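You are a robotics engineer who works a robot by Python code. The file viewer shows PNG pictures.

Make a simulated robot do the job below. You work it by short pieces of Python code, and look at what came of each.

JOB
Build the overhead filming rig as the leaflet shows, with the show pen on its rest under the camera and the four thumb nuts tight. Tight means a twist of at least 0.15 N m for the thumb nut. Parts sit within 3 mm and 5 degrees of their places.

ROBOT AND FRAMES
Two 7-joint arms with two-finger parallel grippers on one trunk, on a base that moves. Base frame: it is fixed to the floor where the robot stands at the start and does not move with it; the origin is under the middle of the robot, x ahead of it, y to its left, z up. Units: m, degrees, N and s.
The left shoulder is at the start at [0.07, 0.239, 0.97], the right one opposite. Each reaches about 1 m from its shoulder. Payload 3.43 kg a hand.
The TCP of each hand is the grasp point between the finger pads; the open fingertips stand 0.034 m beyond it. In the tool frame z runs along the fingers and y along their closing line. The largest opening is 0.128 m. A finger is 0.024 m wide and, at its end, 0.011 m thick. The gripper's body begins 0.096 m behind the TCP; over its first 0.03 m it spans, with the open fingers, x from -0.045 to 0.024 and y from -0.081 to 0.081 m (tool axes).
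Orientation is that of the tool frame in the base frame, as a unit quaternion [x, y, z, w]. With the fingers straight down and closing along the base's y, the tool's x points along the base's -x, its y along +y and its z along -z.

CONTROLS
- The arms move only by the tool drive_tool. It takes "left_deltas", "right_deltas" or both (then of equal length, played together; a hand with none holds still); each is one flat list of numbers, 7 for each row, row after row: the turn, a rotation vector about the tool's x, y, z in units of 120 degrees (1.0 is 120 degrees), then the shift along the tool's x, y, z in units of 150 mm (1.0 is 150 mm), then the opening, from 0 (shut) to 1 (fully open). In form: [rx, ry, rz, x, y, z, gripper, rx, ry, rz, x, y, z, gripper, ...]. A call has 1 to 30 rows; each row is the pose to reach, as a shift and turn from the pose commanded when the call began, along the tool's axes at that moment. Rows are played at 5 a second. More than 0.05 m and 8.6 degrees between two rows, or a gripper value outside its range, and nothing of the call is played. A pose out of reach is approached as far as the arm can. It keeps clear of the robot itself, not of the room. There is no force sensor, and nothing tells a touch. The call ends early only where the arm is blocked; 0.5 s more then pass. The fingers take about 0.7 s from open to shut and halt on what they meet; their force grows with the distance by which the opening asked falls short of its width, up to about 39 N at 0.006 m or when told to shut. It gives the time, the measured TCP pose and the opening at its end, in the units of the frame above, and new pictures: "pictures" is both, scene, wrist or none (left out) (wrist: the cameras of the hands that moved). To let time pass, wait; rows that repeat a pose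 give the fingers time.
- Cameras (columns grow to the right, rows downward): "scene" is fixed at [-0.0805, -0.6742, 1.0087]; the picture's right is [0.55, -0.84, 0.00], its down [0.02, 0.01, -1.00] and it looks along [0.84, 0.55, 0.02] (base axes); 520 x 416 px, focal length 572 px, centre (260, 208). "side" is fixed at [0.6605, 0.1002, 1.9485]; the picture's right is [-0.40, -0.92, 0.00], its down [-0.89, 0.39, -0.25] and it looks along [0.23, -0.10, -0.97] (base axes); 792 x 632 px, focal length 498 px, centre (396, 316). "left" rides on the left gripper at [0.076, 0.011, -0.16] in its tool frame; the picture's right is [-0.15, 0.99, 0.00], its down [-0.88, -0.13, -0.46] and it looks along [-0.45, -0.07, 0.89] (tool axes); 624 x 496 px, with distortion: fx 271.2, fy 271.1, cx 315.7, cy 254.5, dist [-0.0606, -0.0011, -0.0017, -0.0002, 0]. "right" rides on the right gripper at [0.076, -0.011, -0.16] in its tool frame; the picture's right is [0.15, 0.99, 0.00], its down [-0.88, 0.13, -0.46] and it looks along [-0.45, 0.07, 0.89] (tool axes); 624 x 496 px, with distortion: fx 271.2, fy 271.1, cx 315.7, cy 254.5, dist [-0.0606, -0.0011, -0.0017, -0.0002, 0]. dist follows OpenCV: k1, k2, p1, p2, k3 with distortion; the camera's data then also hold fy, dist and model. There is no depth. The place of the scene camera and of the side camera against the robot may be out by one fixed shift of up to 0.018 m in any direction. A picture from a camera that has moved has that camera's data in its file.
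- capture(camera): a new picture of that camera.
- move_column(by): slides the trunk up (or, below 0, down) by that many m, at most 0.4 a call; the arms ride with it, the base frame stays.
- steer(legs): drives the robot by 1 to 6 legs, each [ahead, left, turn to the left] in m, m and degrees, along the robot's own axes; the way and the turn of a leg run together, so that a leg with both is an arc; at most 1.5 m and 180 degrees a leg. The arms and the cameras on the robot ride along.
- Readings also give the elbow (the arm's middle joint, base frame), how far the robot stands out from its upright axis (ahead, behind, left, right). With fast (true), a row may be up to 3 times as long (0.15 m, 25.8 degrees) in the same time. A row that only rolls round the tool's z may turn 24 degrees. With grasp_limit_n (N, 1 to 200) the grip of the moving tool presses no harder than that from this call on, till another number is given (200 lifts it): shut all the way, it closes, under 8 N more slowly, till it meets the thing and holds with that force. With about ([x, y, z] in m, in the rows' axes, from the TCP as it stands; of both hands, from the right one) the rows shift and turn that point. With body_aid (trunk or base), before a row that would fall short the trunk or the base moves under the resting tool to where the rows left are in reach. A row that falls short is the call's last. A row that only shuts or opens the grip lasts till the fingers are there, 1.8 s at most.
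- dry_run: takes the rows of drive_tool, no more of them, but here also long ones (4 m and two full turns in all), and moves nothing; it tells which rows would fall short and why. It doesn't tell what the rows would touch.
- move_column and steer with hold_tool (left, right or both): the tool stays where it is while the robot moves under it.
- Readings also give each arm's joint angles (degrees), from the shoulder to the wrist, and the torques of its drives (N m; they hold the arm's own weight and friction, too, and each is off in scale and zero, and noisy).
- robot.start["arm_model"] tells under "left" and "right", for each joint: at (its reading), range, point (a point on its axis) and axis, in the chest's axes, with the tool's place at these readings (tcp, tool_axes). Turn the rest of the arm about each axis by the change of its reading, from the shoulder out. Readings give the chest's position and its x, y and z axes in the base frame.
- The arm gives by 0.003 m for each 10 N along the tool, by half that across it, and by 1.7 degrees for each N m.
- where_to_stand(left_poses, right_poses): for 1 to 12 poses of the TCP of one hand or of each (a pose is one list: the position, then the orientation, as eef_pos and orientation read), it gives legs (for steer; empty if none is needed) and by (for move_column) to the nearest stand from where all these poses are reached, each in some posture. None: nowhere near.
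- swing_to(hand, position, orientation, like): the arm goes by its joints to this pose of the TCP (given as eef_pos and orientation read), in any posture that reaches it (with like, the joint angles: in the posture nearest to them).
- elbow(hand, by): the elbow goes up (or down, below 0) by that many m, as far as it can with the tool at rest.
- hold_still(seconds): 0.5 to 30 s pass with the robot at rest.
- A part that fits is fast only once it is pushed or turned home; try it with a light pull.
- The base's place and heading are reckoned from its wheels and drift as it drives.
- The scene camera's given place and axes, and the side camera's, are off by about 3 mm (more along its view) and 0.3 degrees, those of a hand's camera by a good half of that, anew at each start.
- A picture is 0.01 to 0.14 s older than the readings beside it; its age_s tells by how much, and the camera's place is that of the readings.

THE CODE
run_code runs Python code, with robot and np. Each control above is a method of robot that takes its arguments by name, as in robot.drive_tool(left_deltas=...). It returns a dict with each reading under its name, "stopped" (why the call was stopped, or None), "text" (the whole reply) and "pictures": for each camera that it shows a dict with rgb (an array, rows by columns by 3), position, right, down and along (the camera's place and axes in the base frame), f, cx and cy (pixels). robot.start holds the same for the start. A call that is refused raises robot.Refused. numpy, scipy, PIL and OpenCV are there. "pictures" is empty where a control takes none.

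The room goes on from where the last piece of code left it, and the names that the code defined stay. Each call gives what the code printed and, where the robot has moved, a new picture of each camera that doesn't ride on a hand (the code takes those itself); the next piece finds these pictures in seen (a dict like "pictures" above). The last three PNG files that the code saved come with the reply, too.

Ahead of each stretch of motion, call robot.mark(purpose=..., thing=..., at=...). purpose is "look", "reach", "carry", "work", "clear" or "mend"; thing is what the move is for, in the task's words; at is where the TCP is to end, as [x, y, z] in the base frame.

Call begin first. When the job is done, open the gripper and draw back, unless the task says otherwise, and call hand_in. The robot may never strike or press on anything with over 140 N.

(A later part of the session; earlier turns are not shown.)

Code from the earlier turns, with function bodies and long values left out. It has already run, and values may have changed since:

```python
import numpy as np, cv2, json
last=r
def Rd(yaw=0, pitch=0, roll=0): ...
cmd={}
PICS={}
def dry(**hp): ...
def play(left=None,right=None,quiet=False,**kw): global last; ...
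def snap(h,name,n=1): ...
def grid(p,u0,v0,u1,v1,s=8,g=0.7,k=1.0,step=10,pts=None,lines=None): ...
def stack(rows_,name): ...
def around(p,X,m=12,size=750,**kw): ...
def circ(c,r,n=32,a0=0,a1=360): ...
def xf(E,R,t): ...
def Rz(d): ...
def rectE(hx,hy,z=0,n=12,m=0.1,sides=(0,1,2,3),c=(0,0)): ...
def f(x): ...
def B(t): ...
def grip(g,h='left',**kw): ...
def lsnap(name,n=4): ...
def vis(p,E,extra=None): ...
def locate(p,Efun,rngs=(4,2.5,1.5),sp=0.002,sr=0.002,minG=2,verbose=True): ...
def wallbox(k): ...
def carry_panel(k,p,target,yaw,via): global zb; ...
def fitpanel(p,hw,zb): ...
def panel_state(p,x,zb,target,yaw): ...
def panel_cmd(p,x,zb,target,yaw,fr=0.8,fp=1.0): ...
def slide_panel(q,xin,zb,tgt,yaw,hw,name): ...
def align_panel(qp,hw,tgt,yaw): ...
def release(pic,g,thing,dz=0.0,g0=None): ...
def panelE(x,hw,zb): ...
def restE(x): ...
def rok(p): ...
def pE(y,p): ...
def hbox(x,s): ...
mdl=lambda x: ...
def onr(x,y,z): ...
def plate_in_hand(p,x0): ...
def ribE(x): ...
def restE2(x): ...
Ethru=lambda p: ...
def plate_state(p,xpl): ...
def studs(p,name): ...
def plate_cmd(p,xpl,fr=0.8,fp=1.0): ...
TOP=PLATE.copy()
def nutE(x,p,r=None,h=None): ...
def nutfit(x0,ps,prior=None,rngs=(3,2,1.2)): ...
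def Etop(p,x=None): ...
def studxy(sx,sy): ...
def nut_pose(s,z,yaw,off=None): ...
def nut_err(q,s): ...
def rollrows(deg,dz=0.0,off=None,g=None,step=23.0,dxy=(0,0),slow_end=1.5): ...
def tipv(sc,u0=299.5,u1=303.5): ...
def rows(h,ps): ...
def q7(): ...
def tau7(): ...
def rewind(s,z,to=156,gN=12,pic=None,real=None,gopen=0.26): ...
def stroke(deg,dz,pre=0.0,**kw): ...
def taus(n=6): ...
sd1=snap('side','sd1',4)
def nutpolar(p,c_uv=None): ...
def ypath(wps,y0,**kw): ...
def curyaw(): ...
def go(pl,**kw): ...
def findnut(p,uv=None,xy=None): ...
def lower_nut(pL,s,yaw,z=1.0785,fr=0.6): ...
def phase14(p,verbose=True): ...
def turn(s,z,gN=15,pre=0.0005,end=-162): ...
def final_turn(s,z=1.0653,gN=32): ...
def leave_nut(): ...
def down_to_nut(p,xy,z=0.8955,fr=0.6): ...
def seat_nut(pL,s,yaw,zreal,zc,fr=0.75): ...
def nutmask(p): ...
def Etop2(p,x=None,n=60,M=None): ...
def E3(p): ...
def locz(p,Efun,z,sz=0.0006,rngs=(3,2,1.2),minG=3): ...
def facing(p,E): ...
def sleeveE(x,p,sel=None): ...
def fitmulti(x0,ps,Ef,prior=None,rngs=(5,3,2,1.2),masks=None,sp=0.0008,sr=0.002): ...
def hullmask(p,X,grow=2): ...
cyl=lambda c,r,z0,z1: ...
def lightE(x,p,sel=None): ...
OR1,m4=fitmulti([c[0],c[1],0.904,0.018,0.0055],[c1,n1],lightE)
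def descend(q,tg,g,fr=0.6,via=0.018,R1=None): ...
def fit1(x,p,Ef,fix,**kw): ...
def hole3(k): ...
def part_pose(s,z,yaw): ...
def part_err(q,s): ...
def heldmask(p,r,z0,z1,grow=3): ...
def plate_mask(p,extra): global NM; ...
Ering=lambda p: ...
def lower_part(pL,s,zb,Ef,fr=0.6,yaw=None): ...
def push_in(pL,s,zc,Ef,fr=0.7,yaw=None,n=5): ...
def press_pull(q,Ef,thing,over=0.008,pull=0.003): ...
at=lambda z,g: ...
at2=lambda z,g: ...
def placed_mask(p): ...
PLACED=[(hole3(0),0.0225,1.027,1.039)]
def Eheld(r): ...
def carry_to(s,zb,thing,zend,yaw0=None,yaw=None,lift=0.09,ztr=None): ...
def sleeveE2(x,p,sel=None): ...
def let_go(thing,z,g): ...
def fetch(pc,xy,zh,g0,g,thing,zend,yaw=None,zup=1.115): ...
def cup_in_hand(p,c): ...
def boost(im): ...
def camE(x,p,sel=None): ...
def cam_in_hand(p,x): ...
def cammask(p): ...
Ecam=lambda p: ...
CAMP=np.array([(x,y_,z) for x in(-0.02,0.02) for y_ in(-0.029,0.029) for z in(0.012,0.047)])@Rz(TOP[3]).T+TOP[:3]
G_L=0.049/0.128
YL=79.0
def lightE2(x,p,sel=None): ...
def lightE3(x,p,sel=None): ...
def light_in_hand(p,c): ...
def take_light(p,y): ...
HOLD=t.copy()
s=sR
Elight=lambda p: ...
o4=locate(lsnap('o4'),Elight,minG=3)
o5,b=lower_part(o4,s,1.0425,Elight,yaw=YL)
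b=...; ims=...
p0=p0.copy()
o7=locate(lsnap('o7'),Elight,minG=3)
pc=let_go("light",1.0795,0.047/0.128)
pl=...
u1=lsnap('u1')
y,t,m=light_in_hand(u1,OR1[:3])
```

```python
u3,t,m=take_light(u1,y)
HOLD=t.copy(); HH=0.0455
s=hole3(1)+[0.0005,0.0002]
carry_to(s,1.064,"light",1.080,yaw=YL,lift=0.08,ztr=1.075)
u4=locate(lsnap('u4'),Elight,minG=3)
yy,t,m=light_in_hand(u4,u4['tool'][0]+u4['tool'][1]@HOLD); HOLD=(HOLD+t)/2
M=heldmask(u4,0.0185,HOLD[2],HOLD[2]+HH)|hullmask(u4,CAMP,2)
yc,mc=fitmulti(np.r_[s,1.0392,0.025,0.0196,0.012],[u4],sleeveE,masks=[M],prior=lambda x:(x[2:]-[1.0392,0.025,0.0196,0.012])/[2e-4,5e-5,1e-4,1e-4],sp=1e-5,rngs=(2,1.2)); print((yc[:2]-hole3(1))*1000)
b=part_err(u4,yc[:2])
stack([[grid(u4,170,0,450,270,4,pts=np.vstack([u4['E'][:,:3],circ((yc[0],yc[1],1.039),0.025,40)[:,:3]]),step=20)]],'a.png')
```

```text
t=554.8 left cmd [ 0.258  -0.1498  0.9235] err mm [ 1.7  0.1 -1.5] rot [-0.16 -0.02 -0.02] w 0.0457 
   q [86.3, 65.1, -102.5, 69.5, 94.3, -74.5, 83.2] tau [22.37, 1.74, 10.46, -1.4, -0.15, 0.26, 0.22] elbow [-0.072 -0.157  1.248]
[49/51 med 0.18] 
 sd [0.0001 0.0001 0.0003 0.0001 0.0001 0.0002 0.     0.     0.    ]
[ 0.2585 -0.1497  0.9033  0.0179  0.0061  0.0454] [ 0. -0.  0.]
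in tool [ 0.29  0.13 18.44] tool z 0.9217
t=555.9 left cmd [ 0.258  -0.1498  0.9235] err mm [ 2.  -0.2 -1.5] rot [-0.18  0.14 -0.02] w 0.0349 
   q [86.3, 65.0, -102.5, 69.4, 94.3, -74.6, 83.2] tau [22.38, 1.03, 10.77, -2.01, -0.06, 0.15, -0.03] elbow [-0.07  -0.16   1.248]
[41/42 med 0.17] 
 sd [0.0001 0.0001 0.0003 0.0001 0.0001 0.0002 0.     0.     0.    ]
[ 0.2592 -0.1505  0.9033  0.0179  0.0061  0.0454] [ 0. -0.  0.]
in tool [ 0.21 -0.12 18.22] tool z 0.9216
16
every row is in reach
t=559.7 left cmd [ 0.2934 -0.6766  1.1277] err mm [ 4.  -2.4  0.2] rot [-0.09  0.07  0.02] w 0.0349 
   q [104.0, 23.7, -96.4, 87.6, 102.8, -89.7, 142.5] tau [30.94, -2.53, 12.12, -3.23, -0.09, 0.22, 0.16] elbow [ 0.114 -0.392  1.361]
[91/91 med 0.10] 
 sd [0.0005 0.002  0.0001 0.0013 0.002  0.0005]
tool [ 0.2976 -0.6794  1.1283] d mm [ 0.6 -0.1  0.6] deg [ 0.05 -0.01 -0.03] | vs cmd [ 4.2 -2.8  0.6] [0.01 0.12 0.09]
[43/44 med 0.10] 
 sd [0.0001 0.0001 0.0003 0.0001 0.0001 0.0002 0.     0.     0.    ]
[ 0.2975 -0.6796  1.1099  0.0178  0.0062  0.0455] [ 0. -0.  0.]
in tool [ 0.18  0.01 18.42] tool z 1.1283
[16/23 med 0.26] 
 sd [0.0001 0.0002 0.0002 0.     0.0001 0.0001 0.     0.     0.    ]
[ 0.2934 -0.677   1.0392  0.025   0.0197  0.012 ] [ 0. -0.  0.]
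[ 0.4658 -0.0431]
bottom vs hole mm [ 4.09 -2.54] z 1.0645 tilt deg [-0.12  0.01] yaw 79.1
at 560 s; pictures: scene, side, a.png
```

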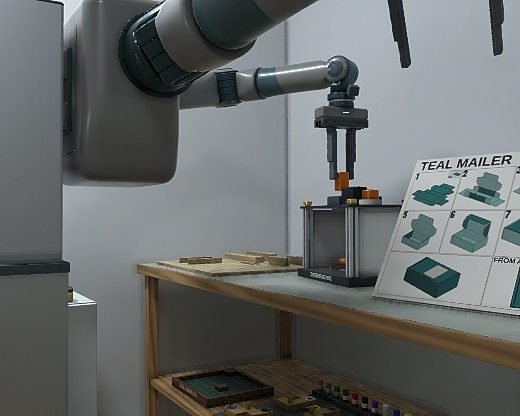

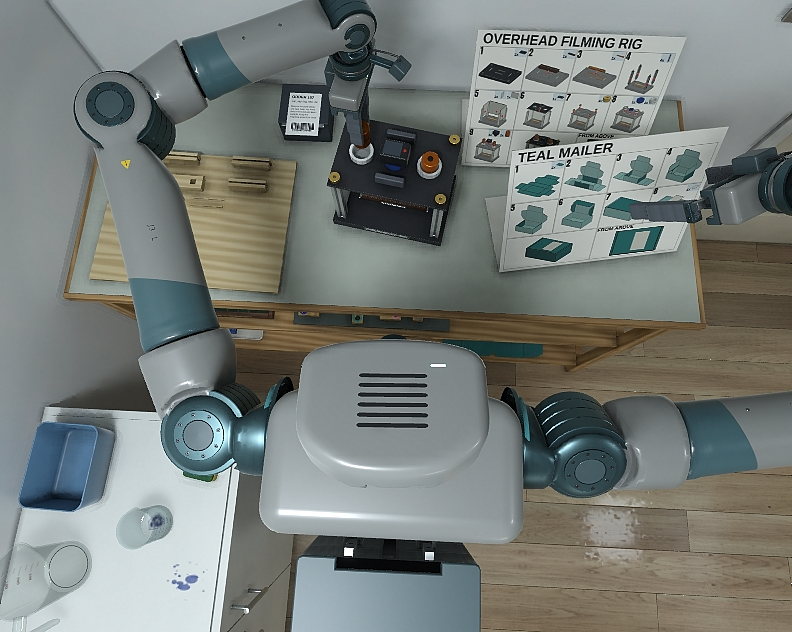

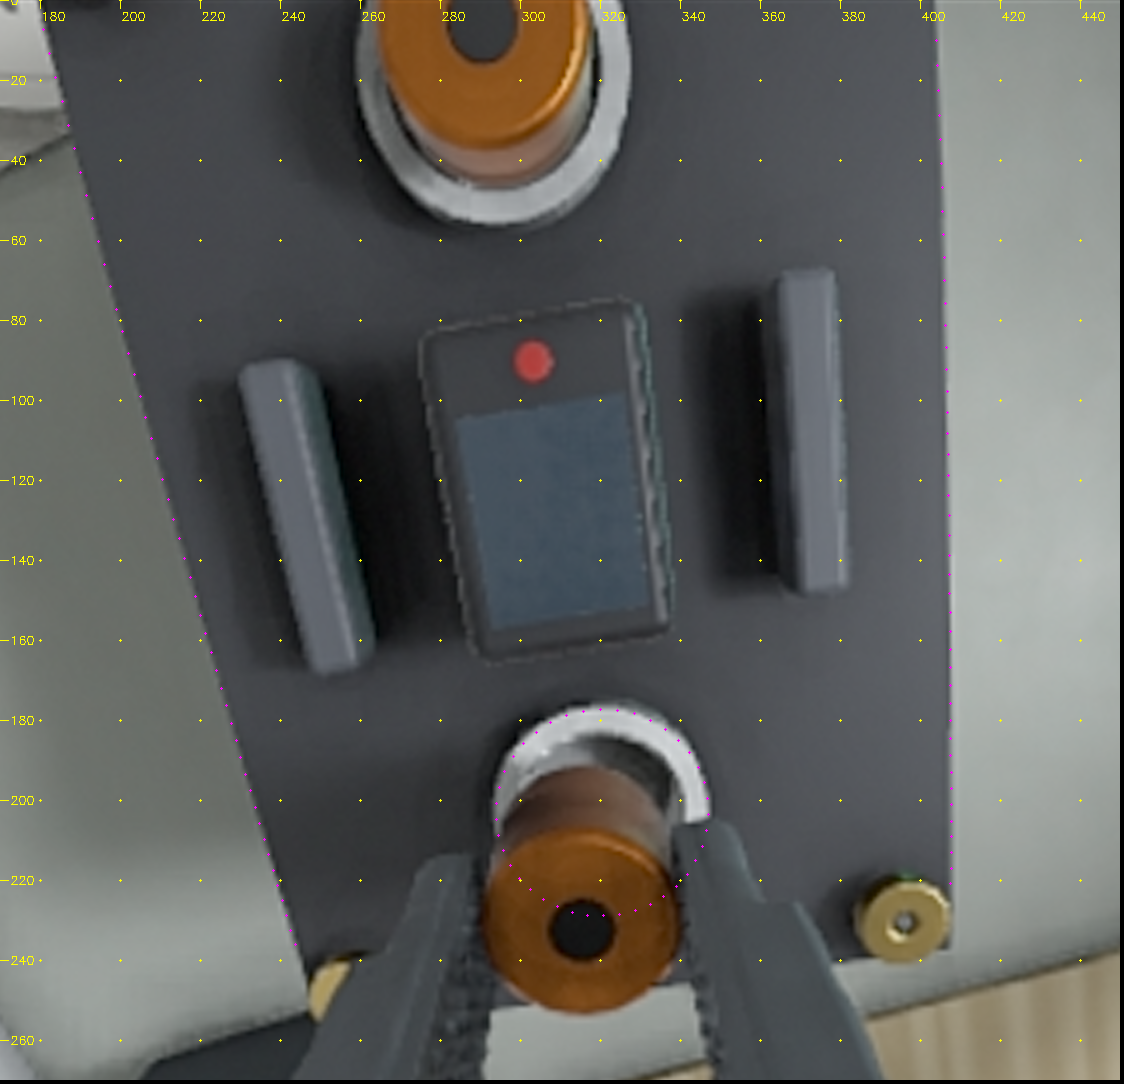

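```python
s=yc[:2].copy()
def screenE(x,p,sel=None):
    R_=Rz(x[3]); S=xf(rectE(0.0149,0.0178,0,12,0.12),R_,np.array(x[:3])+R_@np.array([0,-0.0044,0]))
    return vis(p,S) if sel is None else S[sel]
CF,_=fitmulti([*hole3(0),1.073,169.2],[u4],screenE,sp=1e-5,rngs=(4,2.5,1.2)); print('camera vs centre mm',((CF[:2]-hole3(0))*1000).round(1),'yaw err',CF[3]-180-TOP[3])
xFL,_=nutfit([*studxy(-1,1),1.0388,0.0107],[u4],prior=lambda x:np.r_[(x[2]-1.0388)/0.0002]); print((xFL[:2]-studxy(-1,1))*1000)
def Elight2(p):
    S=screenE(CF,p,screenE(CF,p)); M=heldmask(p,0.0185,HOLD[2],HOLD[2]+HH)
    S=S[vis(p,S,M)]
    N=circ(xFL[:3],xFL[3],28); N=N[(facing(p,N)<0.01)&vis(p,N,M)]
    return np.vstack([Elight(p),S,N])
u5,b=lower_part(u4,s,1.0425,Elight2,yaw=YL,fr=0.6)
stack([[grid(u5,270,165,365,260,7,pts=circ((s[0],s[1],1.039),0.025,40)[:,:3],step=20)]],'a.png')
```

```text
[36/48 med 0.15] 
 sd [0.0001 0.     0.0006 0.2986 0.     0.     0.    ]
[  0.2796  -0.7474   1.0741 169.1069] [ 0. -0.  0.]
camera vs centre mm [0.2 0.4] yaw err -0.06313415975016134
[11/11 med 0.20] 
 sd [0.0004 0.0004 0.0002 0.0004]
[-3.557   2.2147]
t=560.9 left cmd [ 0.2934 -0.6768  1.1063] err mm [-2.2  1.6 -0. ] rot [-0.02  0.16  0.02] w 0.0349 
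   q [102.5, 24.7, -96.9, 89.8, 101.3, -88.3, 143.5] tau [30.64, -1.5, 11.98, -2.27, -0.16, 0.2, 0.16] elbow [ 0.114 -0.384  1.35 ]
[139/152 med 0.12] 
 sd [0.0001 0.0001 0.0001 0.001  0.0009 0.0005]
tool [ 0.2923 -0.6768  1.1076] d mm [ 1.1 -0.6  1.1] deg [ 0.16  0.09 -0.06] | vs cmd [-1.   0.   1.2] [0.24 0.15 0.02]
bottom vs hole mm [-1.21  0.27] z 1.0437 tilt deg [-0.15  0.24] yaw 79.0
at 561 s; pictures: scene, side, a.png
```

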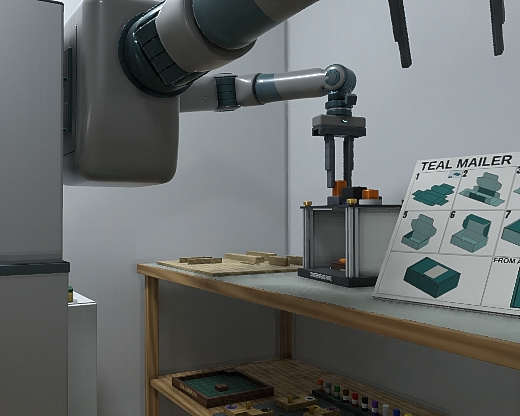

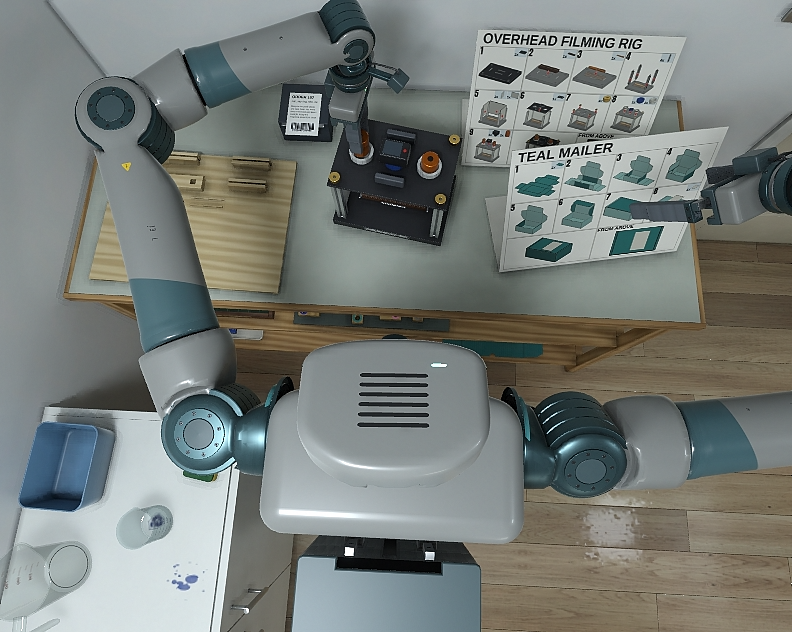

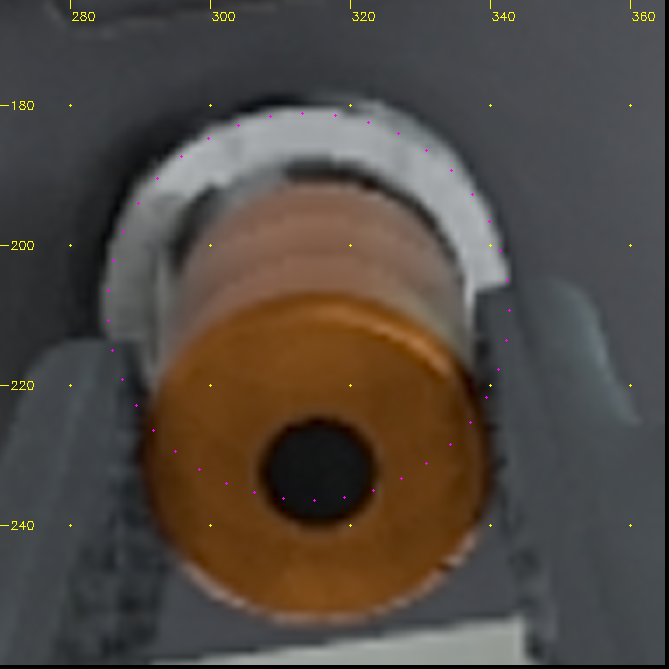

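```python
def Elight2(p):
    S=screenE(CF,p,screenE(CF,p)); M=heldmask(p,0.0185,HOLD[2],HOLD[2]+HH)
    return np.vstack([Elight(p),S[vis(p,S,M)]])
u6,b=push_in(u5,s+[0.0002,-0.0002],1.0768,Elight2,fr=0.75,yaw=YL,n=7)
if u6['tool'][0][2]<1.081:
    robot.mark(purpose="work",thing="light",at=B((s[0],s[1],1.078)))
    p0,Rc,g=cmd['left']; p0=p0.copy()
    play(left=[at(1.0745,0),at(1.072,0)])
    u7=locate(lsnap('u7'),Elight2,minG=3); part_err(u7,s)
    stack([[grid(u7,270,165,365,260,7,step=20),grid(snap('scene','sc',8),320,178,390,215,12,g=0.6)]],'a.png')
```

```text
t=562.7 left cmd [ 0.2936 -0.677   1.0768] err mm [-0.6  0.7  0.7] rot [-0.09  0.07  0.07] w 0.0349 
   q [100.3, 24.8, -98.4, 90.5, 99.3, -85.7, 144.0] tau [27.48, -1.69, 10.18, -1.75, 0.06, 0.24, 0.12] elbow [ 0.115 -0.383  1.335]
[138/147 med 0.18] 
 sd [0.0001 0.     0.0001 0.0007 0.0007 0.0005]
tool [ 0.2934 -0.6767  1.0785] d mm [1.  0.1 1.2] deg [ 0.35  0.18 -0.04] | vs cmd [-0.2  0.3  1.7] [0.28 0.21 0.12]
bottom vs hole mm [-0.47  0.61] z 1.0147 tilt deg [-0.21  0.28] yaw 79.1
t=563.2 left cmd [ 0.2936 -0.677   1.072 ] err mm [-0.7  0.7  5.5] rot [-0.09  0.07  0.07] w 0.0349 
   q [100.2, 24.7, -98.4, 90.3, 99.2, -85.7, 143.8] tau [22.04, -4.41, 6.5, -1.06, 0.05, 0.3, 0.03] elbow [ 0.117 -0.385  1.335]
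[139/147 med 0.11] 
 sd [0.0001 0.     0.0001 0.0007 0.0007 0.0005]
tool [ 0.2932 -0.6766  1.0784] d mm [0.9 0.2 1.1] deg [ 0.31  0.09 -0.04] | vs cmd [-0.4  0.4  6.4] [0.22 0.09 0.12]
bottom vs hole mm [-0.33  0.44] z 1.0146 tilt deg [-0.09  0.22] yaw 79.1
at 563 s; pictures: scene, side, a.png
```

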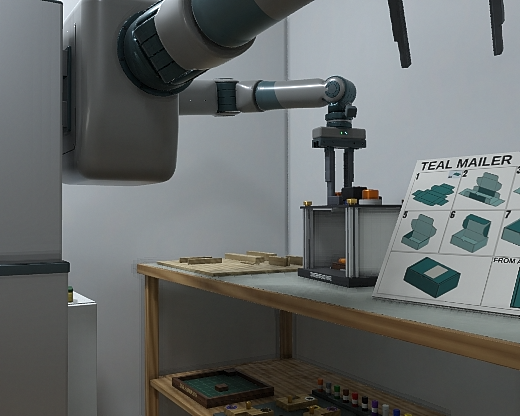

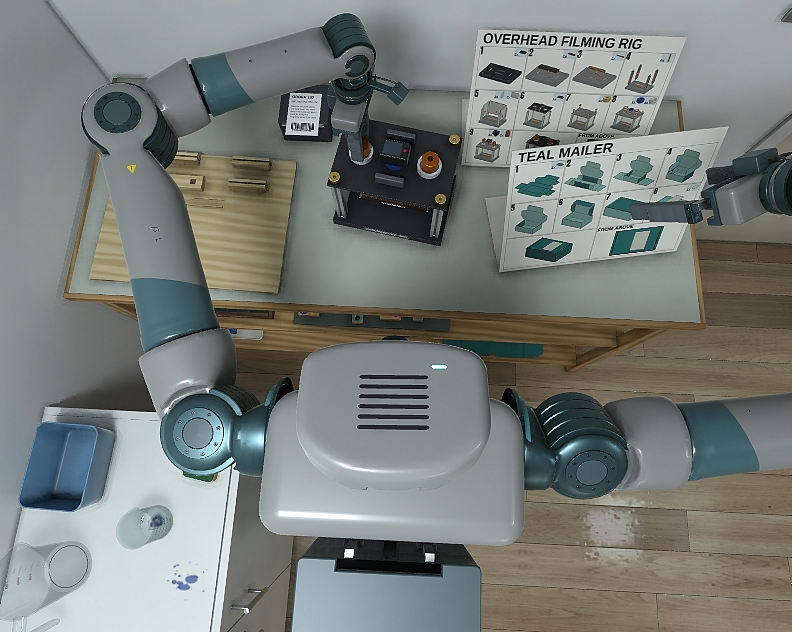

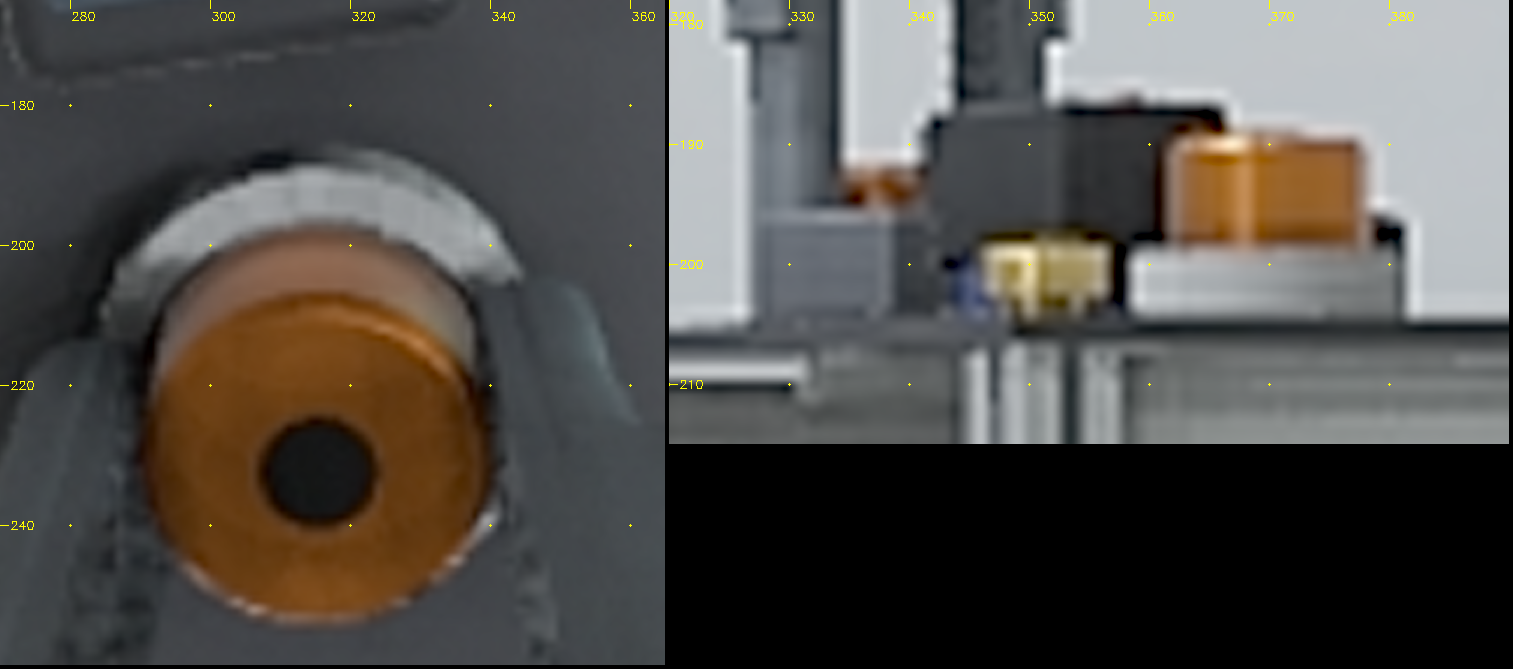

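```python
pc=let_go("light",1.0775,0.047/0.128)
f0=lsnap('f0')
robot.mark(purpose="clear",thing="light",at=B((0.20,-0.44,1.22)))
pl=ypath([((pc[0],pc[1],1.145),YL,0.05/0.128),((0.20,-0.44,1.22),YL,1.0)],curyaw(),v=0.04,w=8.4,blend=0.02)
print(len(pl),[r[0].round(3).tolist() for r in pl[:4]]); dry(left=pl); go(pl)
sdF=snap('side','sdF',10); scF=snap('scene','scF',10)
stack([[grid(sdF,315,100,480,255,6,step=0,g=0.7),grid(scF,290,175,410,295,7,step=0,g=0.6)]],'a.png')
stack([[grid(sd1,335,180,460,250,7,step=0,g=0.6),grid(sdF,335,180,460,250,7,step=0,g=0.6)],[grid(PICS['sc5'],295,235,395,292,8,step=0,g=0.6),grid(scF,295,235,395,292,8,step=0,g=0.6)]],'b.png')
```

```text
10 [[0.294, -0.677, 1.09], [0.293, -0.677, 1.128], [0.286, -0.657, 1.151], [0.272, -0.623, 1.162]]
every row is in reach
t=567.1 left cmd [ 0.2  -0.44  1.22] err mm [-1.5  1.8 -0.5] rot [-0.07 -0.09 -0.34] w 0.1282 
   q [115.0, 55.3, -94.2, 105.5, 108.2, -101.7, 130.5] tau [22.62, -9.85, 11.22, -2.65, -0.02, 0.16, 0.13] elbow [-0.032 -0.2    1.377]
at 567 s; pictures: scene, side, a.png, b.png
```

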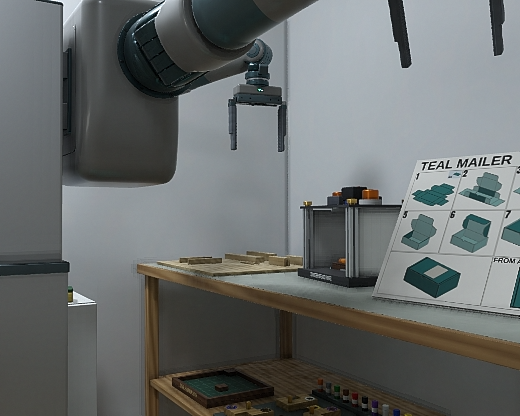

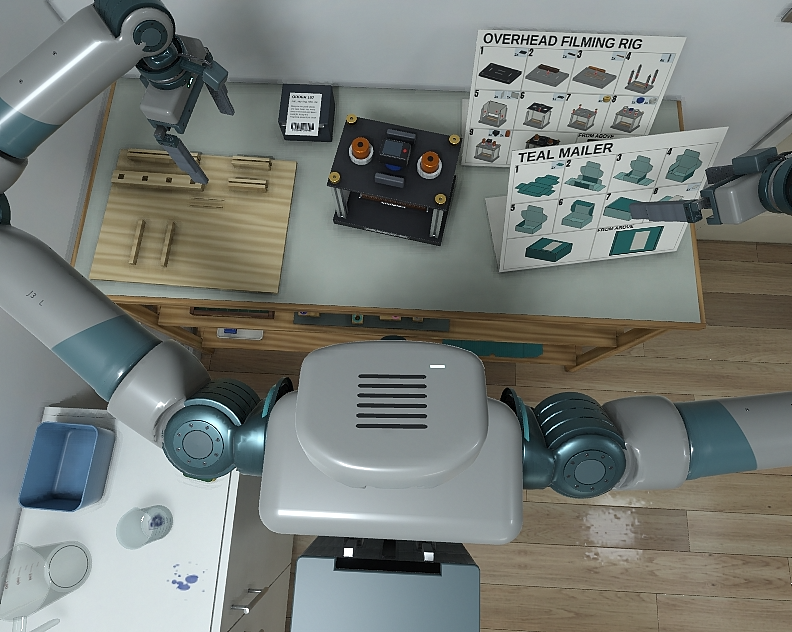

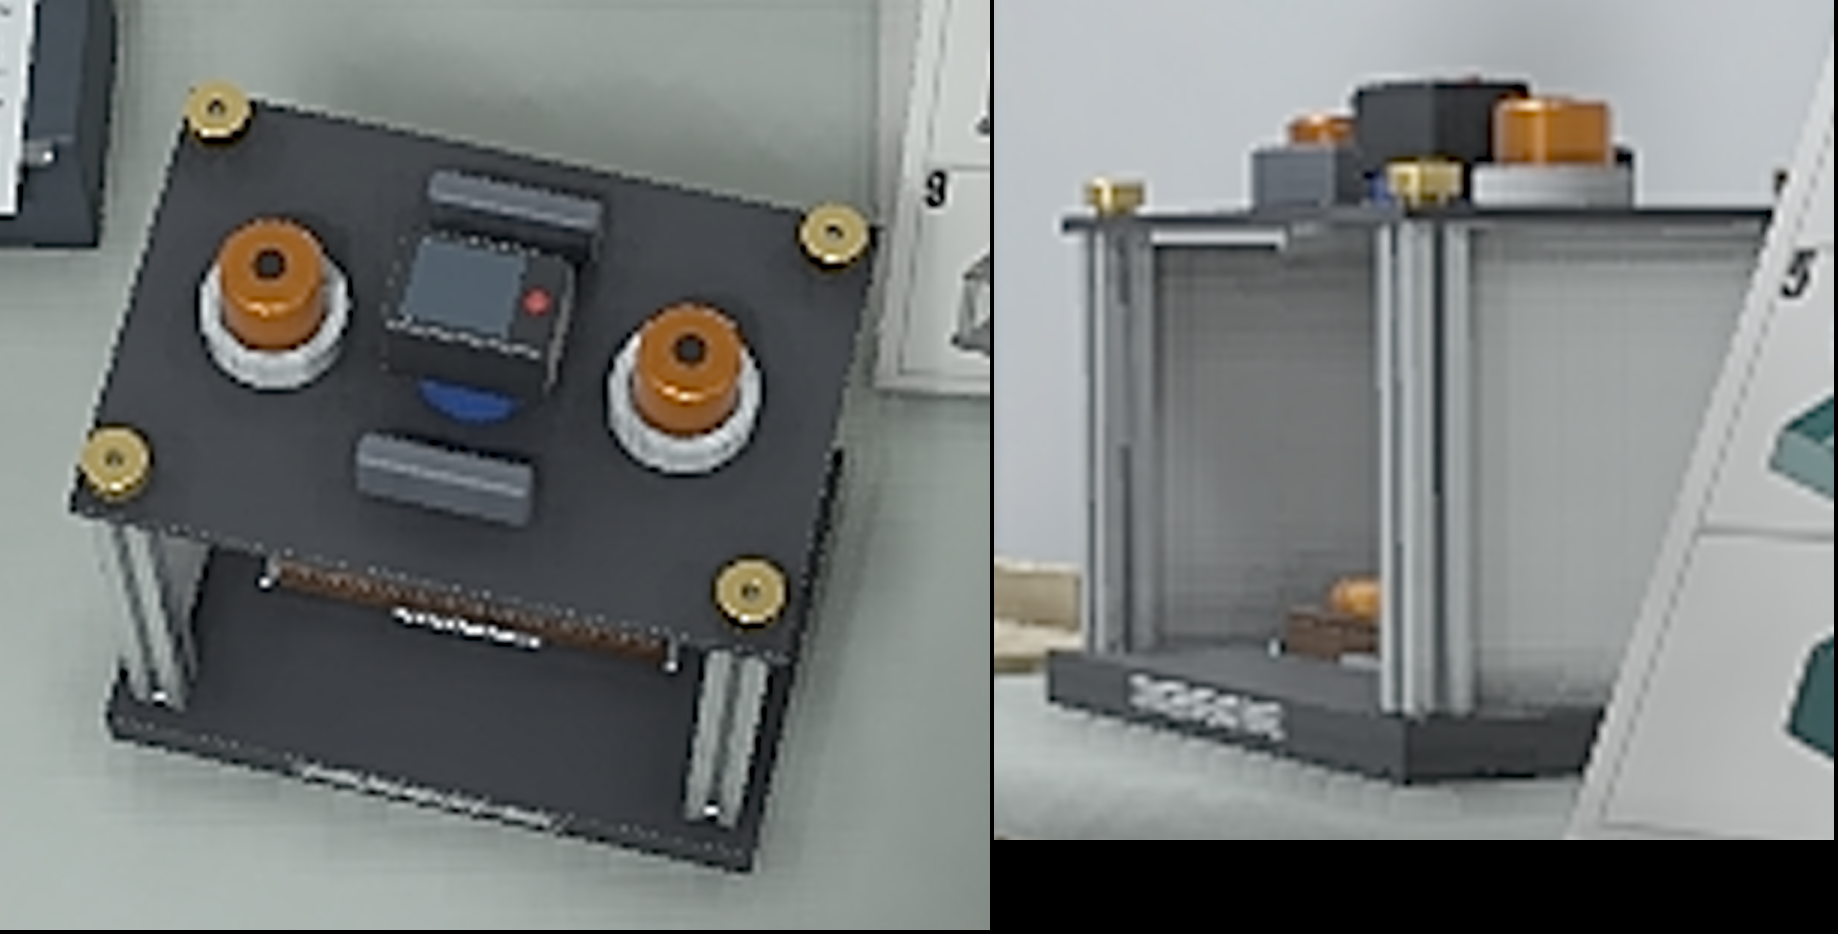

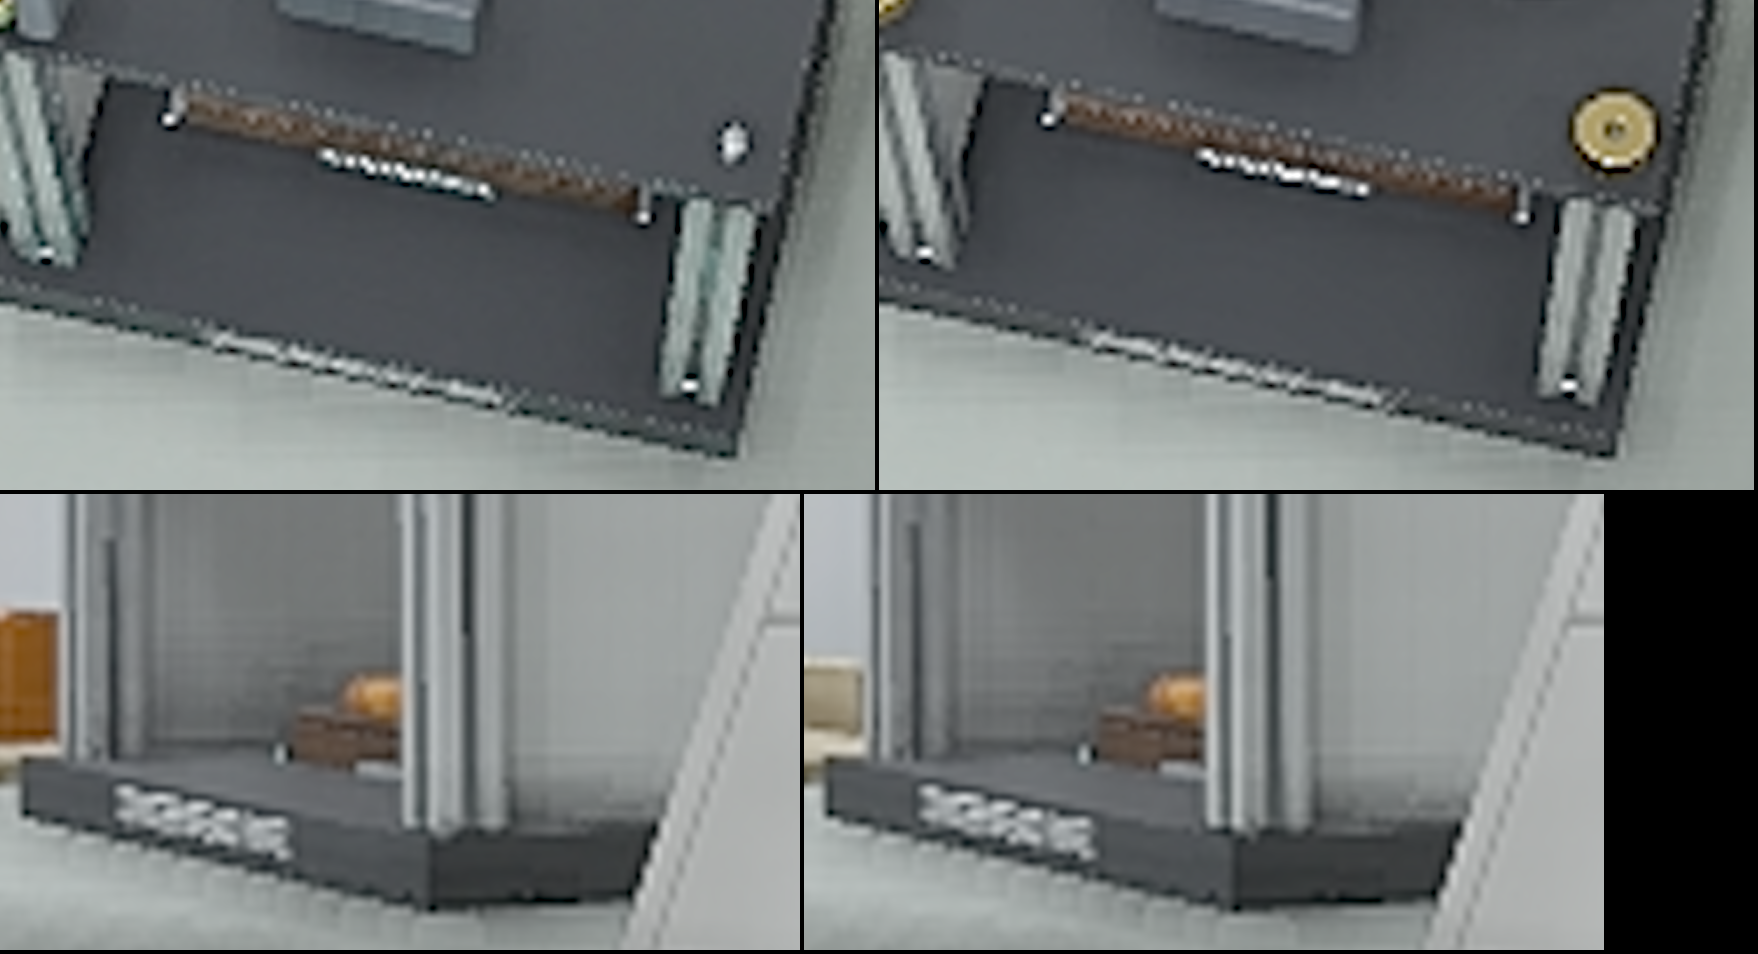

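```python
s=studxy(-1,1)
robot.mark(purpose="reach",thing="thumb nut",at=B((s[0],s[1],1.0675)))
pl=ypath([((s[0],s[1]+0.01,1.14),YL,0.28),((s[0],s[1],1.10),YL,0.27)],curyaw(),v=0.04,w=8.4,blend=0.02)
dry(left=pl); go(pl)
PLACED.append((hole3(1),0.0185,1.039,1.0605))
def Efin(p):
    S=screenE(CF,p,screenE(CF,p)); M=heldmask(p,0.001,0.02,0.03)
    return np.vstack([Etop2(p,M=plate_mask(p,M)|placed_mask(p)|hullmask(p,CAMP,2)),S[vis(p,S,M)]])
HOLD=np.array([0,0,0.028])
z0_=locate(lsnap('z0'),Efin,minG=3)
z1_=descend(z0_,(s[0],s[1],1.0672),0.25,R1=Rd(YL))
z1_=locate(z1_,Efin,minG=3); print((z1_['tool'][0][:2]-s)*1000)
stack([[grid(z1_,280,190,350,255,10)]],'a.png')
```

```text
every row is in reach
t=569.2 left cmd [ 0.2313 -0.6265  1.1   ] err mm [-2.7  0.1 -1.7] rot [ 0.09 -0.07 -0.23] w 0.06 
   q [103.7, 34.3, -98.1, 105.7, 100.6, -86.7, 149.3] tau [27.47, -3.79, 11.56, -2.45, -0.11, 0.18, 0.22] elbow [ 0.084 -0.318  1.349]
[130/157 med 0.15] 
 sd [0.0001 0.0001 0.0002 0.0008 0.0014 0.0007]
tool [ 0.2293 -0.627   1.1014] d mm [ 0.8 -0.2  3.8] deg [0.29 0.27 0.04] | vs cmd [-2.  -0.5  1.4] [ 0.44  0.16 -0.19]
t=571.4 left cmd [ 0.2313 -0.6265  1.0672] err mm [ 0.1  0.6 -1.6] rot [-0.32 -0.04 -0.34] w 0.0323 
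   q [100.6, 34.7, -99.0, 106.3, 97.4, -84.3, 149.5] tau [28.52, -2.48, 11.78, -2.01, -0.11, 0.25, 0.09] elbow [ 0.084 -0.317  1.327]
[120/144 med 0.15] 
 sd [0.0001 0.0001 0.0001 0.0011 0.0006 0.0008]
tool [ 0.233  -0.6264  1.0649] d mm [2.  0.  0.3] deg [-0.    0.55 -0.06] | vs cmd [ 1.7  0.1 -2.3] [-0.26  0.32 -0.31]
[1.7321 0.102 ]
at 571 s; pictures: scene, side, a.png
```

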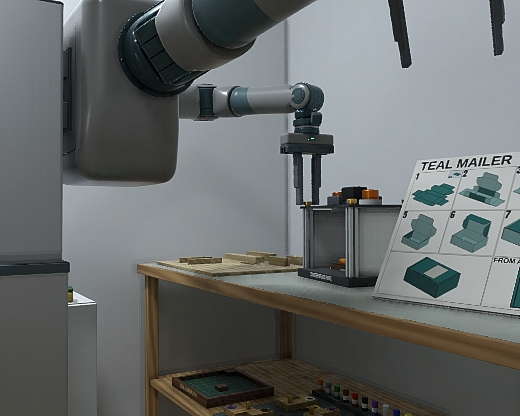

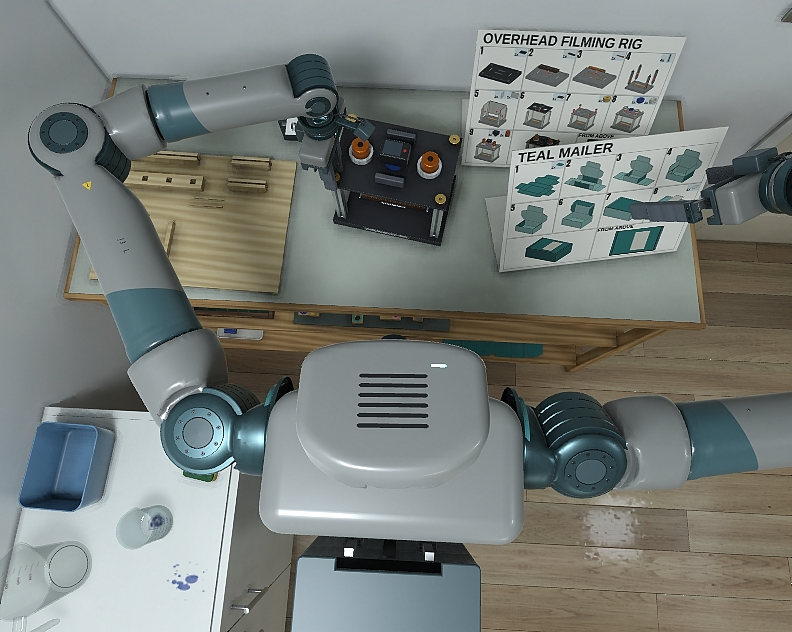

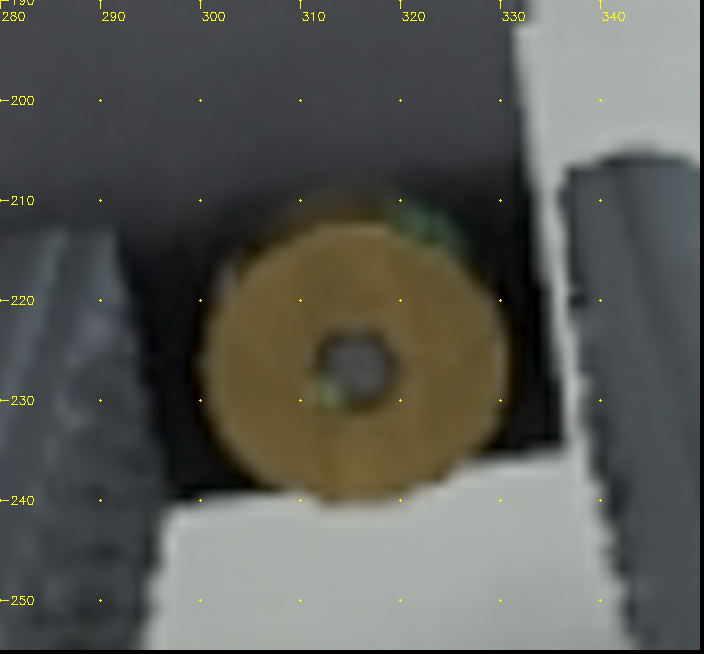

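```python
grip(0.0,grasp_limit_n=30)
za=lsnap('za',6); sa=snap('scene','sa',8); ta=np.array(last['left_joint torques']); ma=za['meas'][0].copy()
robot.mark(purpose="work",thing="thumb nut",at=B((s[0],s[1],1.0655)))
p0,Rc,g=cmd['left']; p0=p0.copy()
play(left=[at(p0[2]-d,0) for d in(0.003,0.007,0.010)])
zb=lsnap('zb',6); sb=snap('scene','sb',8)
print('reading moved mm',((zb['meas'][0]-ma)*1000).round(1),'dtau',(np.array(last['left_joint torques'])-ta).round(2))
A=locate(za,Efin,minG=3); Bq=locate(zb,Efin,minG=3); print('picture moved mm',((Bq['tool'][0]-A['tool'][0])*1000).round(2))
phase14(za); phase14(zb)
for k in (sa,sb): I=k['f32']@[0.3,0.59,0.11]; print(I[200:210,301:303].mean(1).round(0),I[200:210,314:316].mean(1).round(0))
stack([[grid(sa,295,190,325,213,22,g=0.8),grid(sb,295,190,325,213,22,g=0.8)]],'a.png')
```

```text
t=572.2 left cmd [ 0.2313 -0.6265  1.0672] err mm [ 0.1  0.9 -1.5] rot [-0.16 -0.02 -0.34] w 0.0207 
   q [100.6, 34.6, -99.1, 106.1, 97.5, -84.4, 149.4] tau [29.03, -4.53, 12.39, -2.8, -0.34, 0.46, 0.11] elbow [ 0.086 -0.318  1.329]
t=573.3 left cmd [ 0.2313 -0.6265  1.0572] err mm [0.3 1.4 6. ] rot [-0.09  0.07 -0.34] w 0.0208 
   q [100.2, 34.4, -99.1, 105.7, 97.2, -84.4, 149.2] tau [20.19, -5.5, 6.73, -2.67, -0.93, 1.18, 0.03] elbow [ 0.086 -0.32   1.327]
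reading moved mm [ 0.2  0.5 -2.5] dtau [-8.84 -0.97 -5.66  0.13 -0.59  0.72 -0.08]
[138/145 med 0.35] 
 sd [0.0001 0.0001 0.0001 0.0008 0.0006 0.0009]
tool [ 0.232  -0.6261  1.0669] d mm [ 1.1 -0.4  2.1] deg [0.6  0.56 0.32] | vs cmd [ 0.7  0.4 -0.3] [0.59 0.37 0.09]
[117/143 med 0.16] 
 sd [0.0001 0.0001 0.0001 0.001  0.0006 0.0008]
tool [ 0.2327 -0.6267  1.0627] d mm [ 1.9 -1.5 -0.2] deg [0.02 0.52 0.01] | vs cmd [ 1.4 -0.1  5.5] [ 0.07  0.51 -0.36]
picture moved mm [ 0.75 -0.52 -4.16]
yaw    79.0 phase in hand  19.5 in room  17.7 amp 0.107 noise 0.038 c [2.16 0.1 ] w 0.0207
yaw    79.0 phase in hand  23.1 in room  21.2 amp 0.036 noise 0.050 c [ 0.71 -0.06] w 0.0208
[ 58.  58.  58.  56.  34. 194.  78.  15.  78. 176.] [ 36.  37.  33.  34.  30. 214.  37.  31.  94. 170.]
[ 62.  62.  62.  63.  64.  50.  26.  11.  78. 176.] [ 46.  46.  47.  49.  38.  42.  50.  39.  92. 168.]
at 573 s; pictures: scene, side, a.png
```

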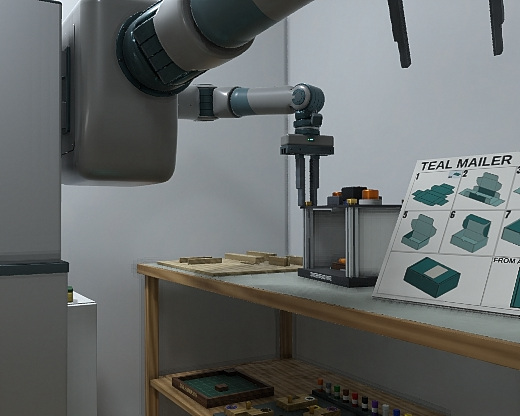

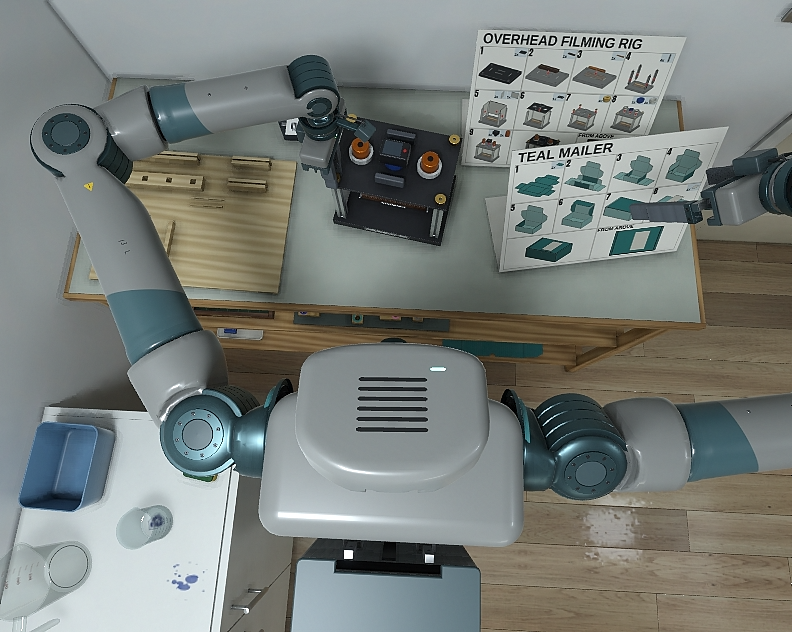

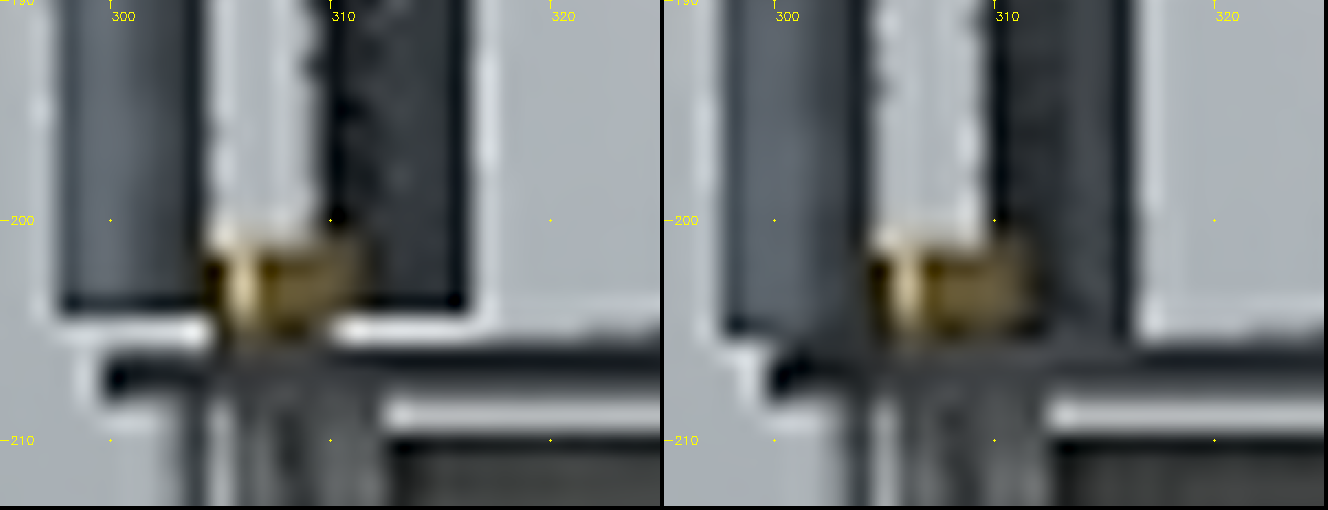

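```python
def taus(n=5):
    global last
    o=[]
    for i in range(n):
        last=robot.hold_still(seconds=0.5); o.append(last['left_joint torques'][6])
    return np.array(o)
robot.mark(purpose="mend",thing="thumb nut",at=B((s[0],s[1],1.065)))
play(left=[at(1.061,0),at(1.0635,0),at(1.0635,0.24),at(1.0655,0.24),at(1.0655,0)],grasp_limit_n=200)
T0=taus(6); print('idle',T0,T0.mean().round(3))
e0=lsnap('e0',8); phase14(e0)
robot.mark(purpose="work",thing="thumb nut",at=B((s[0],s[1],1.065)))
p0,Rc,g=cmd['left']; p0=p0.copy()
play(left=[(p0,Rc@Rz(a),0.0) for a in (3,7,10,12,13)])
T1=taus(6); print('turned',T1,T1.mean().round(3))
e1=lsnap('e1',8); phase14(e1)
stack([[grid(e0,297,208,335,248,12),grid(e1,297,208,335,248,12),grid(snap('scene','sc',8),295,190,325,213,20,g=0.8)]],'a.png')
```

```text
t=574.8 left cmd [ 0.2313 -0.6265  1.0655] err mm [ 0.1  1.  -2.3] rot [-0.14 -0.18 -0.23] w 0.0208 
   q [100.3, 34.6, -99.0, 106.2, 97.0, -84.3, 149.6] tau [30.21, -1.97, 12.66, -3.38, -0.91, 0.19, 0.19] elbow [ 0.087 -0.32   1.326]
idle [0.14 0.1  0.11 0.24 0.16 0.16] 0.152
yaw    79.0 phase in hand  20.7 in room  18.9 amp 0.079 noise 0.044 c [ 0.11 -0.18] w 0.0208
t=579.3 left cmd [ 0.2313 -0.6265  1.0655] err mm [ 0.3  1.  -2.1] rot [-0.41  0.07  0.33] w 0.0201 
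   q [100.4, 34.7, -98.9, 106.2, 97.4, -84.2, 137.0] tau [30.25, -3.77, 14.36, -3.71, -0.79, 0.19, -0.01] elbow [ 0.086 -0.318  1.327]
turned [0.1  0.09 0.05 0.15 0.07 0.11] 0.095
yaw    66.0 phase in hand  11.5 in room  22.7 amp 0.053 noise 0.051 c [ 0.02 -0.12] w 0.0201
at 582 s; pictures: scene, side, a.png
```

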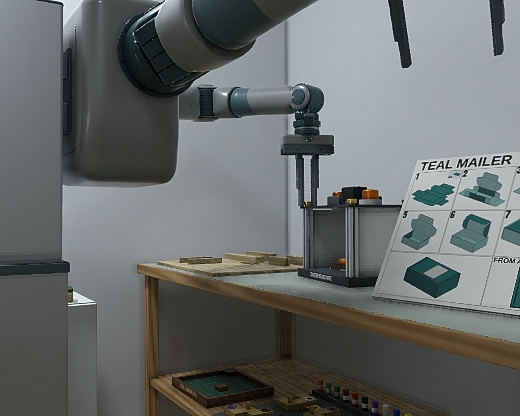

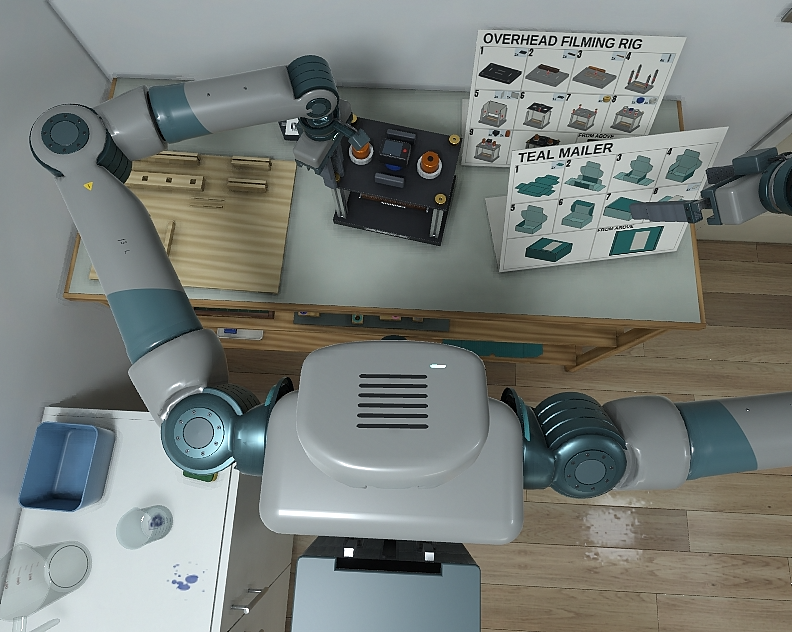

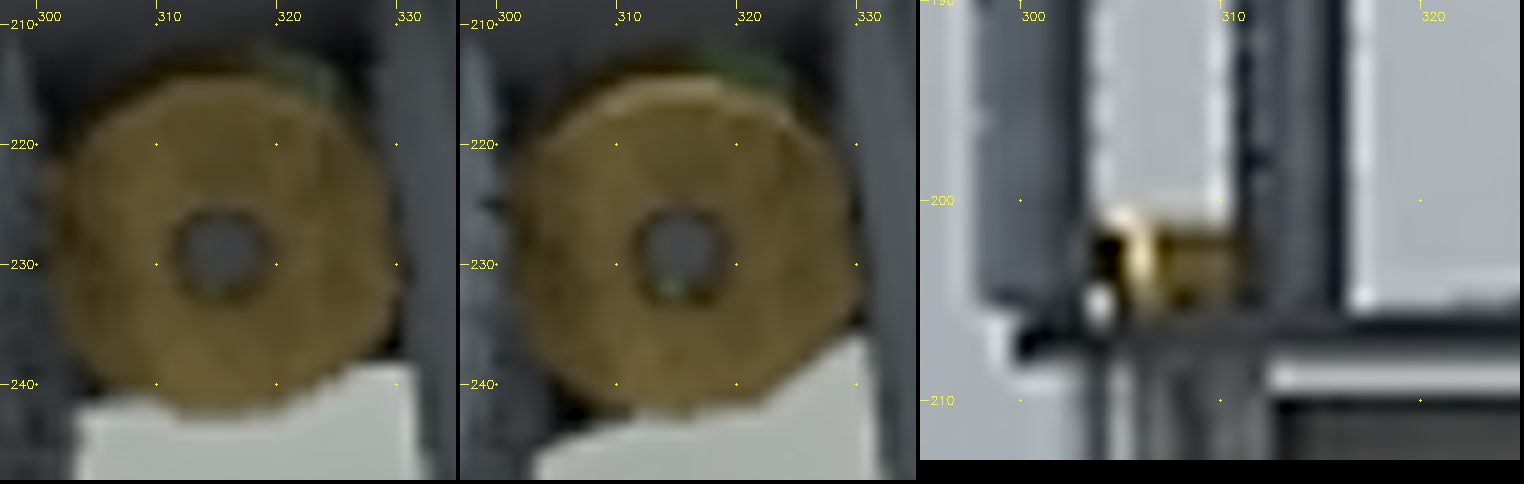

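```python
import inspect
print(cmd['left'], curyaw(), q7())
```

```text
[array([ 0.2313, -0.6265,  1.0655]), array([[-0.4067, -0.9135,  0.    ],
       [-0.9135,  0.4067,  0.    ],
       [ 0.    ,  0.    , -1.    ]]), 0.0] 66.0 136.8
at 582 s; pictures: none, as the robot has not moved
```

```python
robot.mark(purpose="work",thing="thumb nut",at=B((0.2313,-0.6265,1.067)))
stroke(45,-0.0015,grasp_limit_n=200)
print('tau',tau7())
p=lsnap('flA',6); print(phase14(p))
print(taus(4))
sd=snap('side','sdG',4)
```

```text
t=584.1 left cmd [ 0.2313 -0.6265  1.067 ] err mm [-0.9  1.1 -4.7] rot [-0.3   0.12  0.27] w 0.0207 
   q [98.9, 34.8, -96.9, 106.1, 96.5, -85.9, 92.2] tau [31.21, -1.62, 13.24, -2.06, -0.06, -0.2, -0.01] elbow [ 0.089 -0.315  1.319]
tau -0.01
yaw    21.0 phase in hand  23.1 in room   2.1 amp 0.060 noise 0.055 c [ 0.09 -0.09] w 0.0207
(np.float64(23.068646100403424), np.float64(2.0686461004034236), np.float64(1.0806541691741025))
[-0.03  0.04 -0.03  0.16]
at 586 s; pictures: scene, side
```

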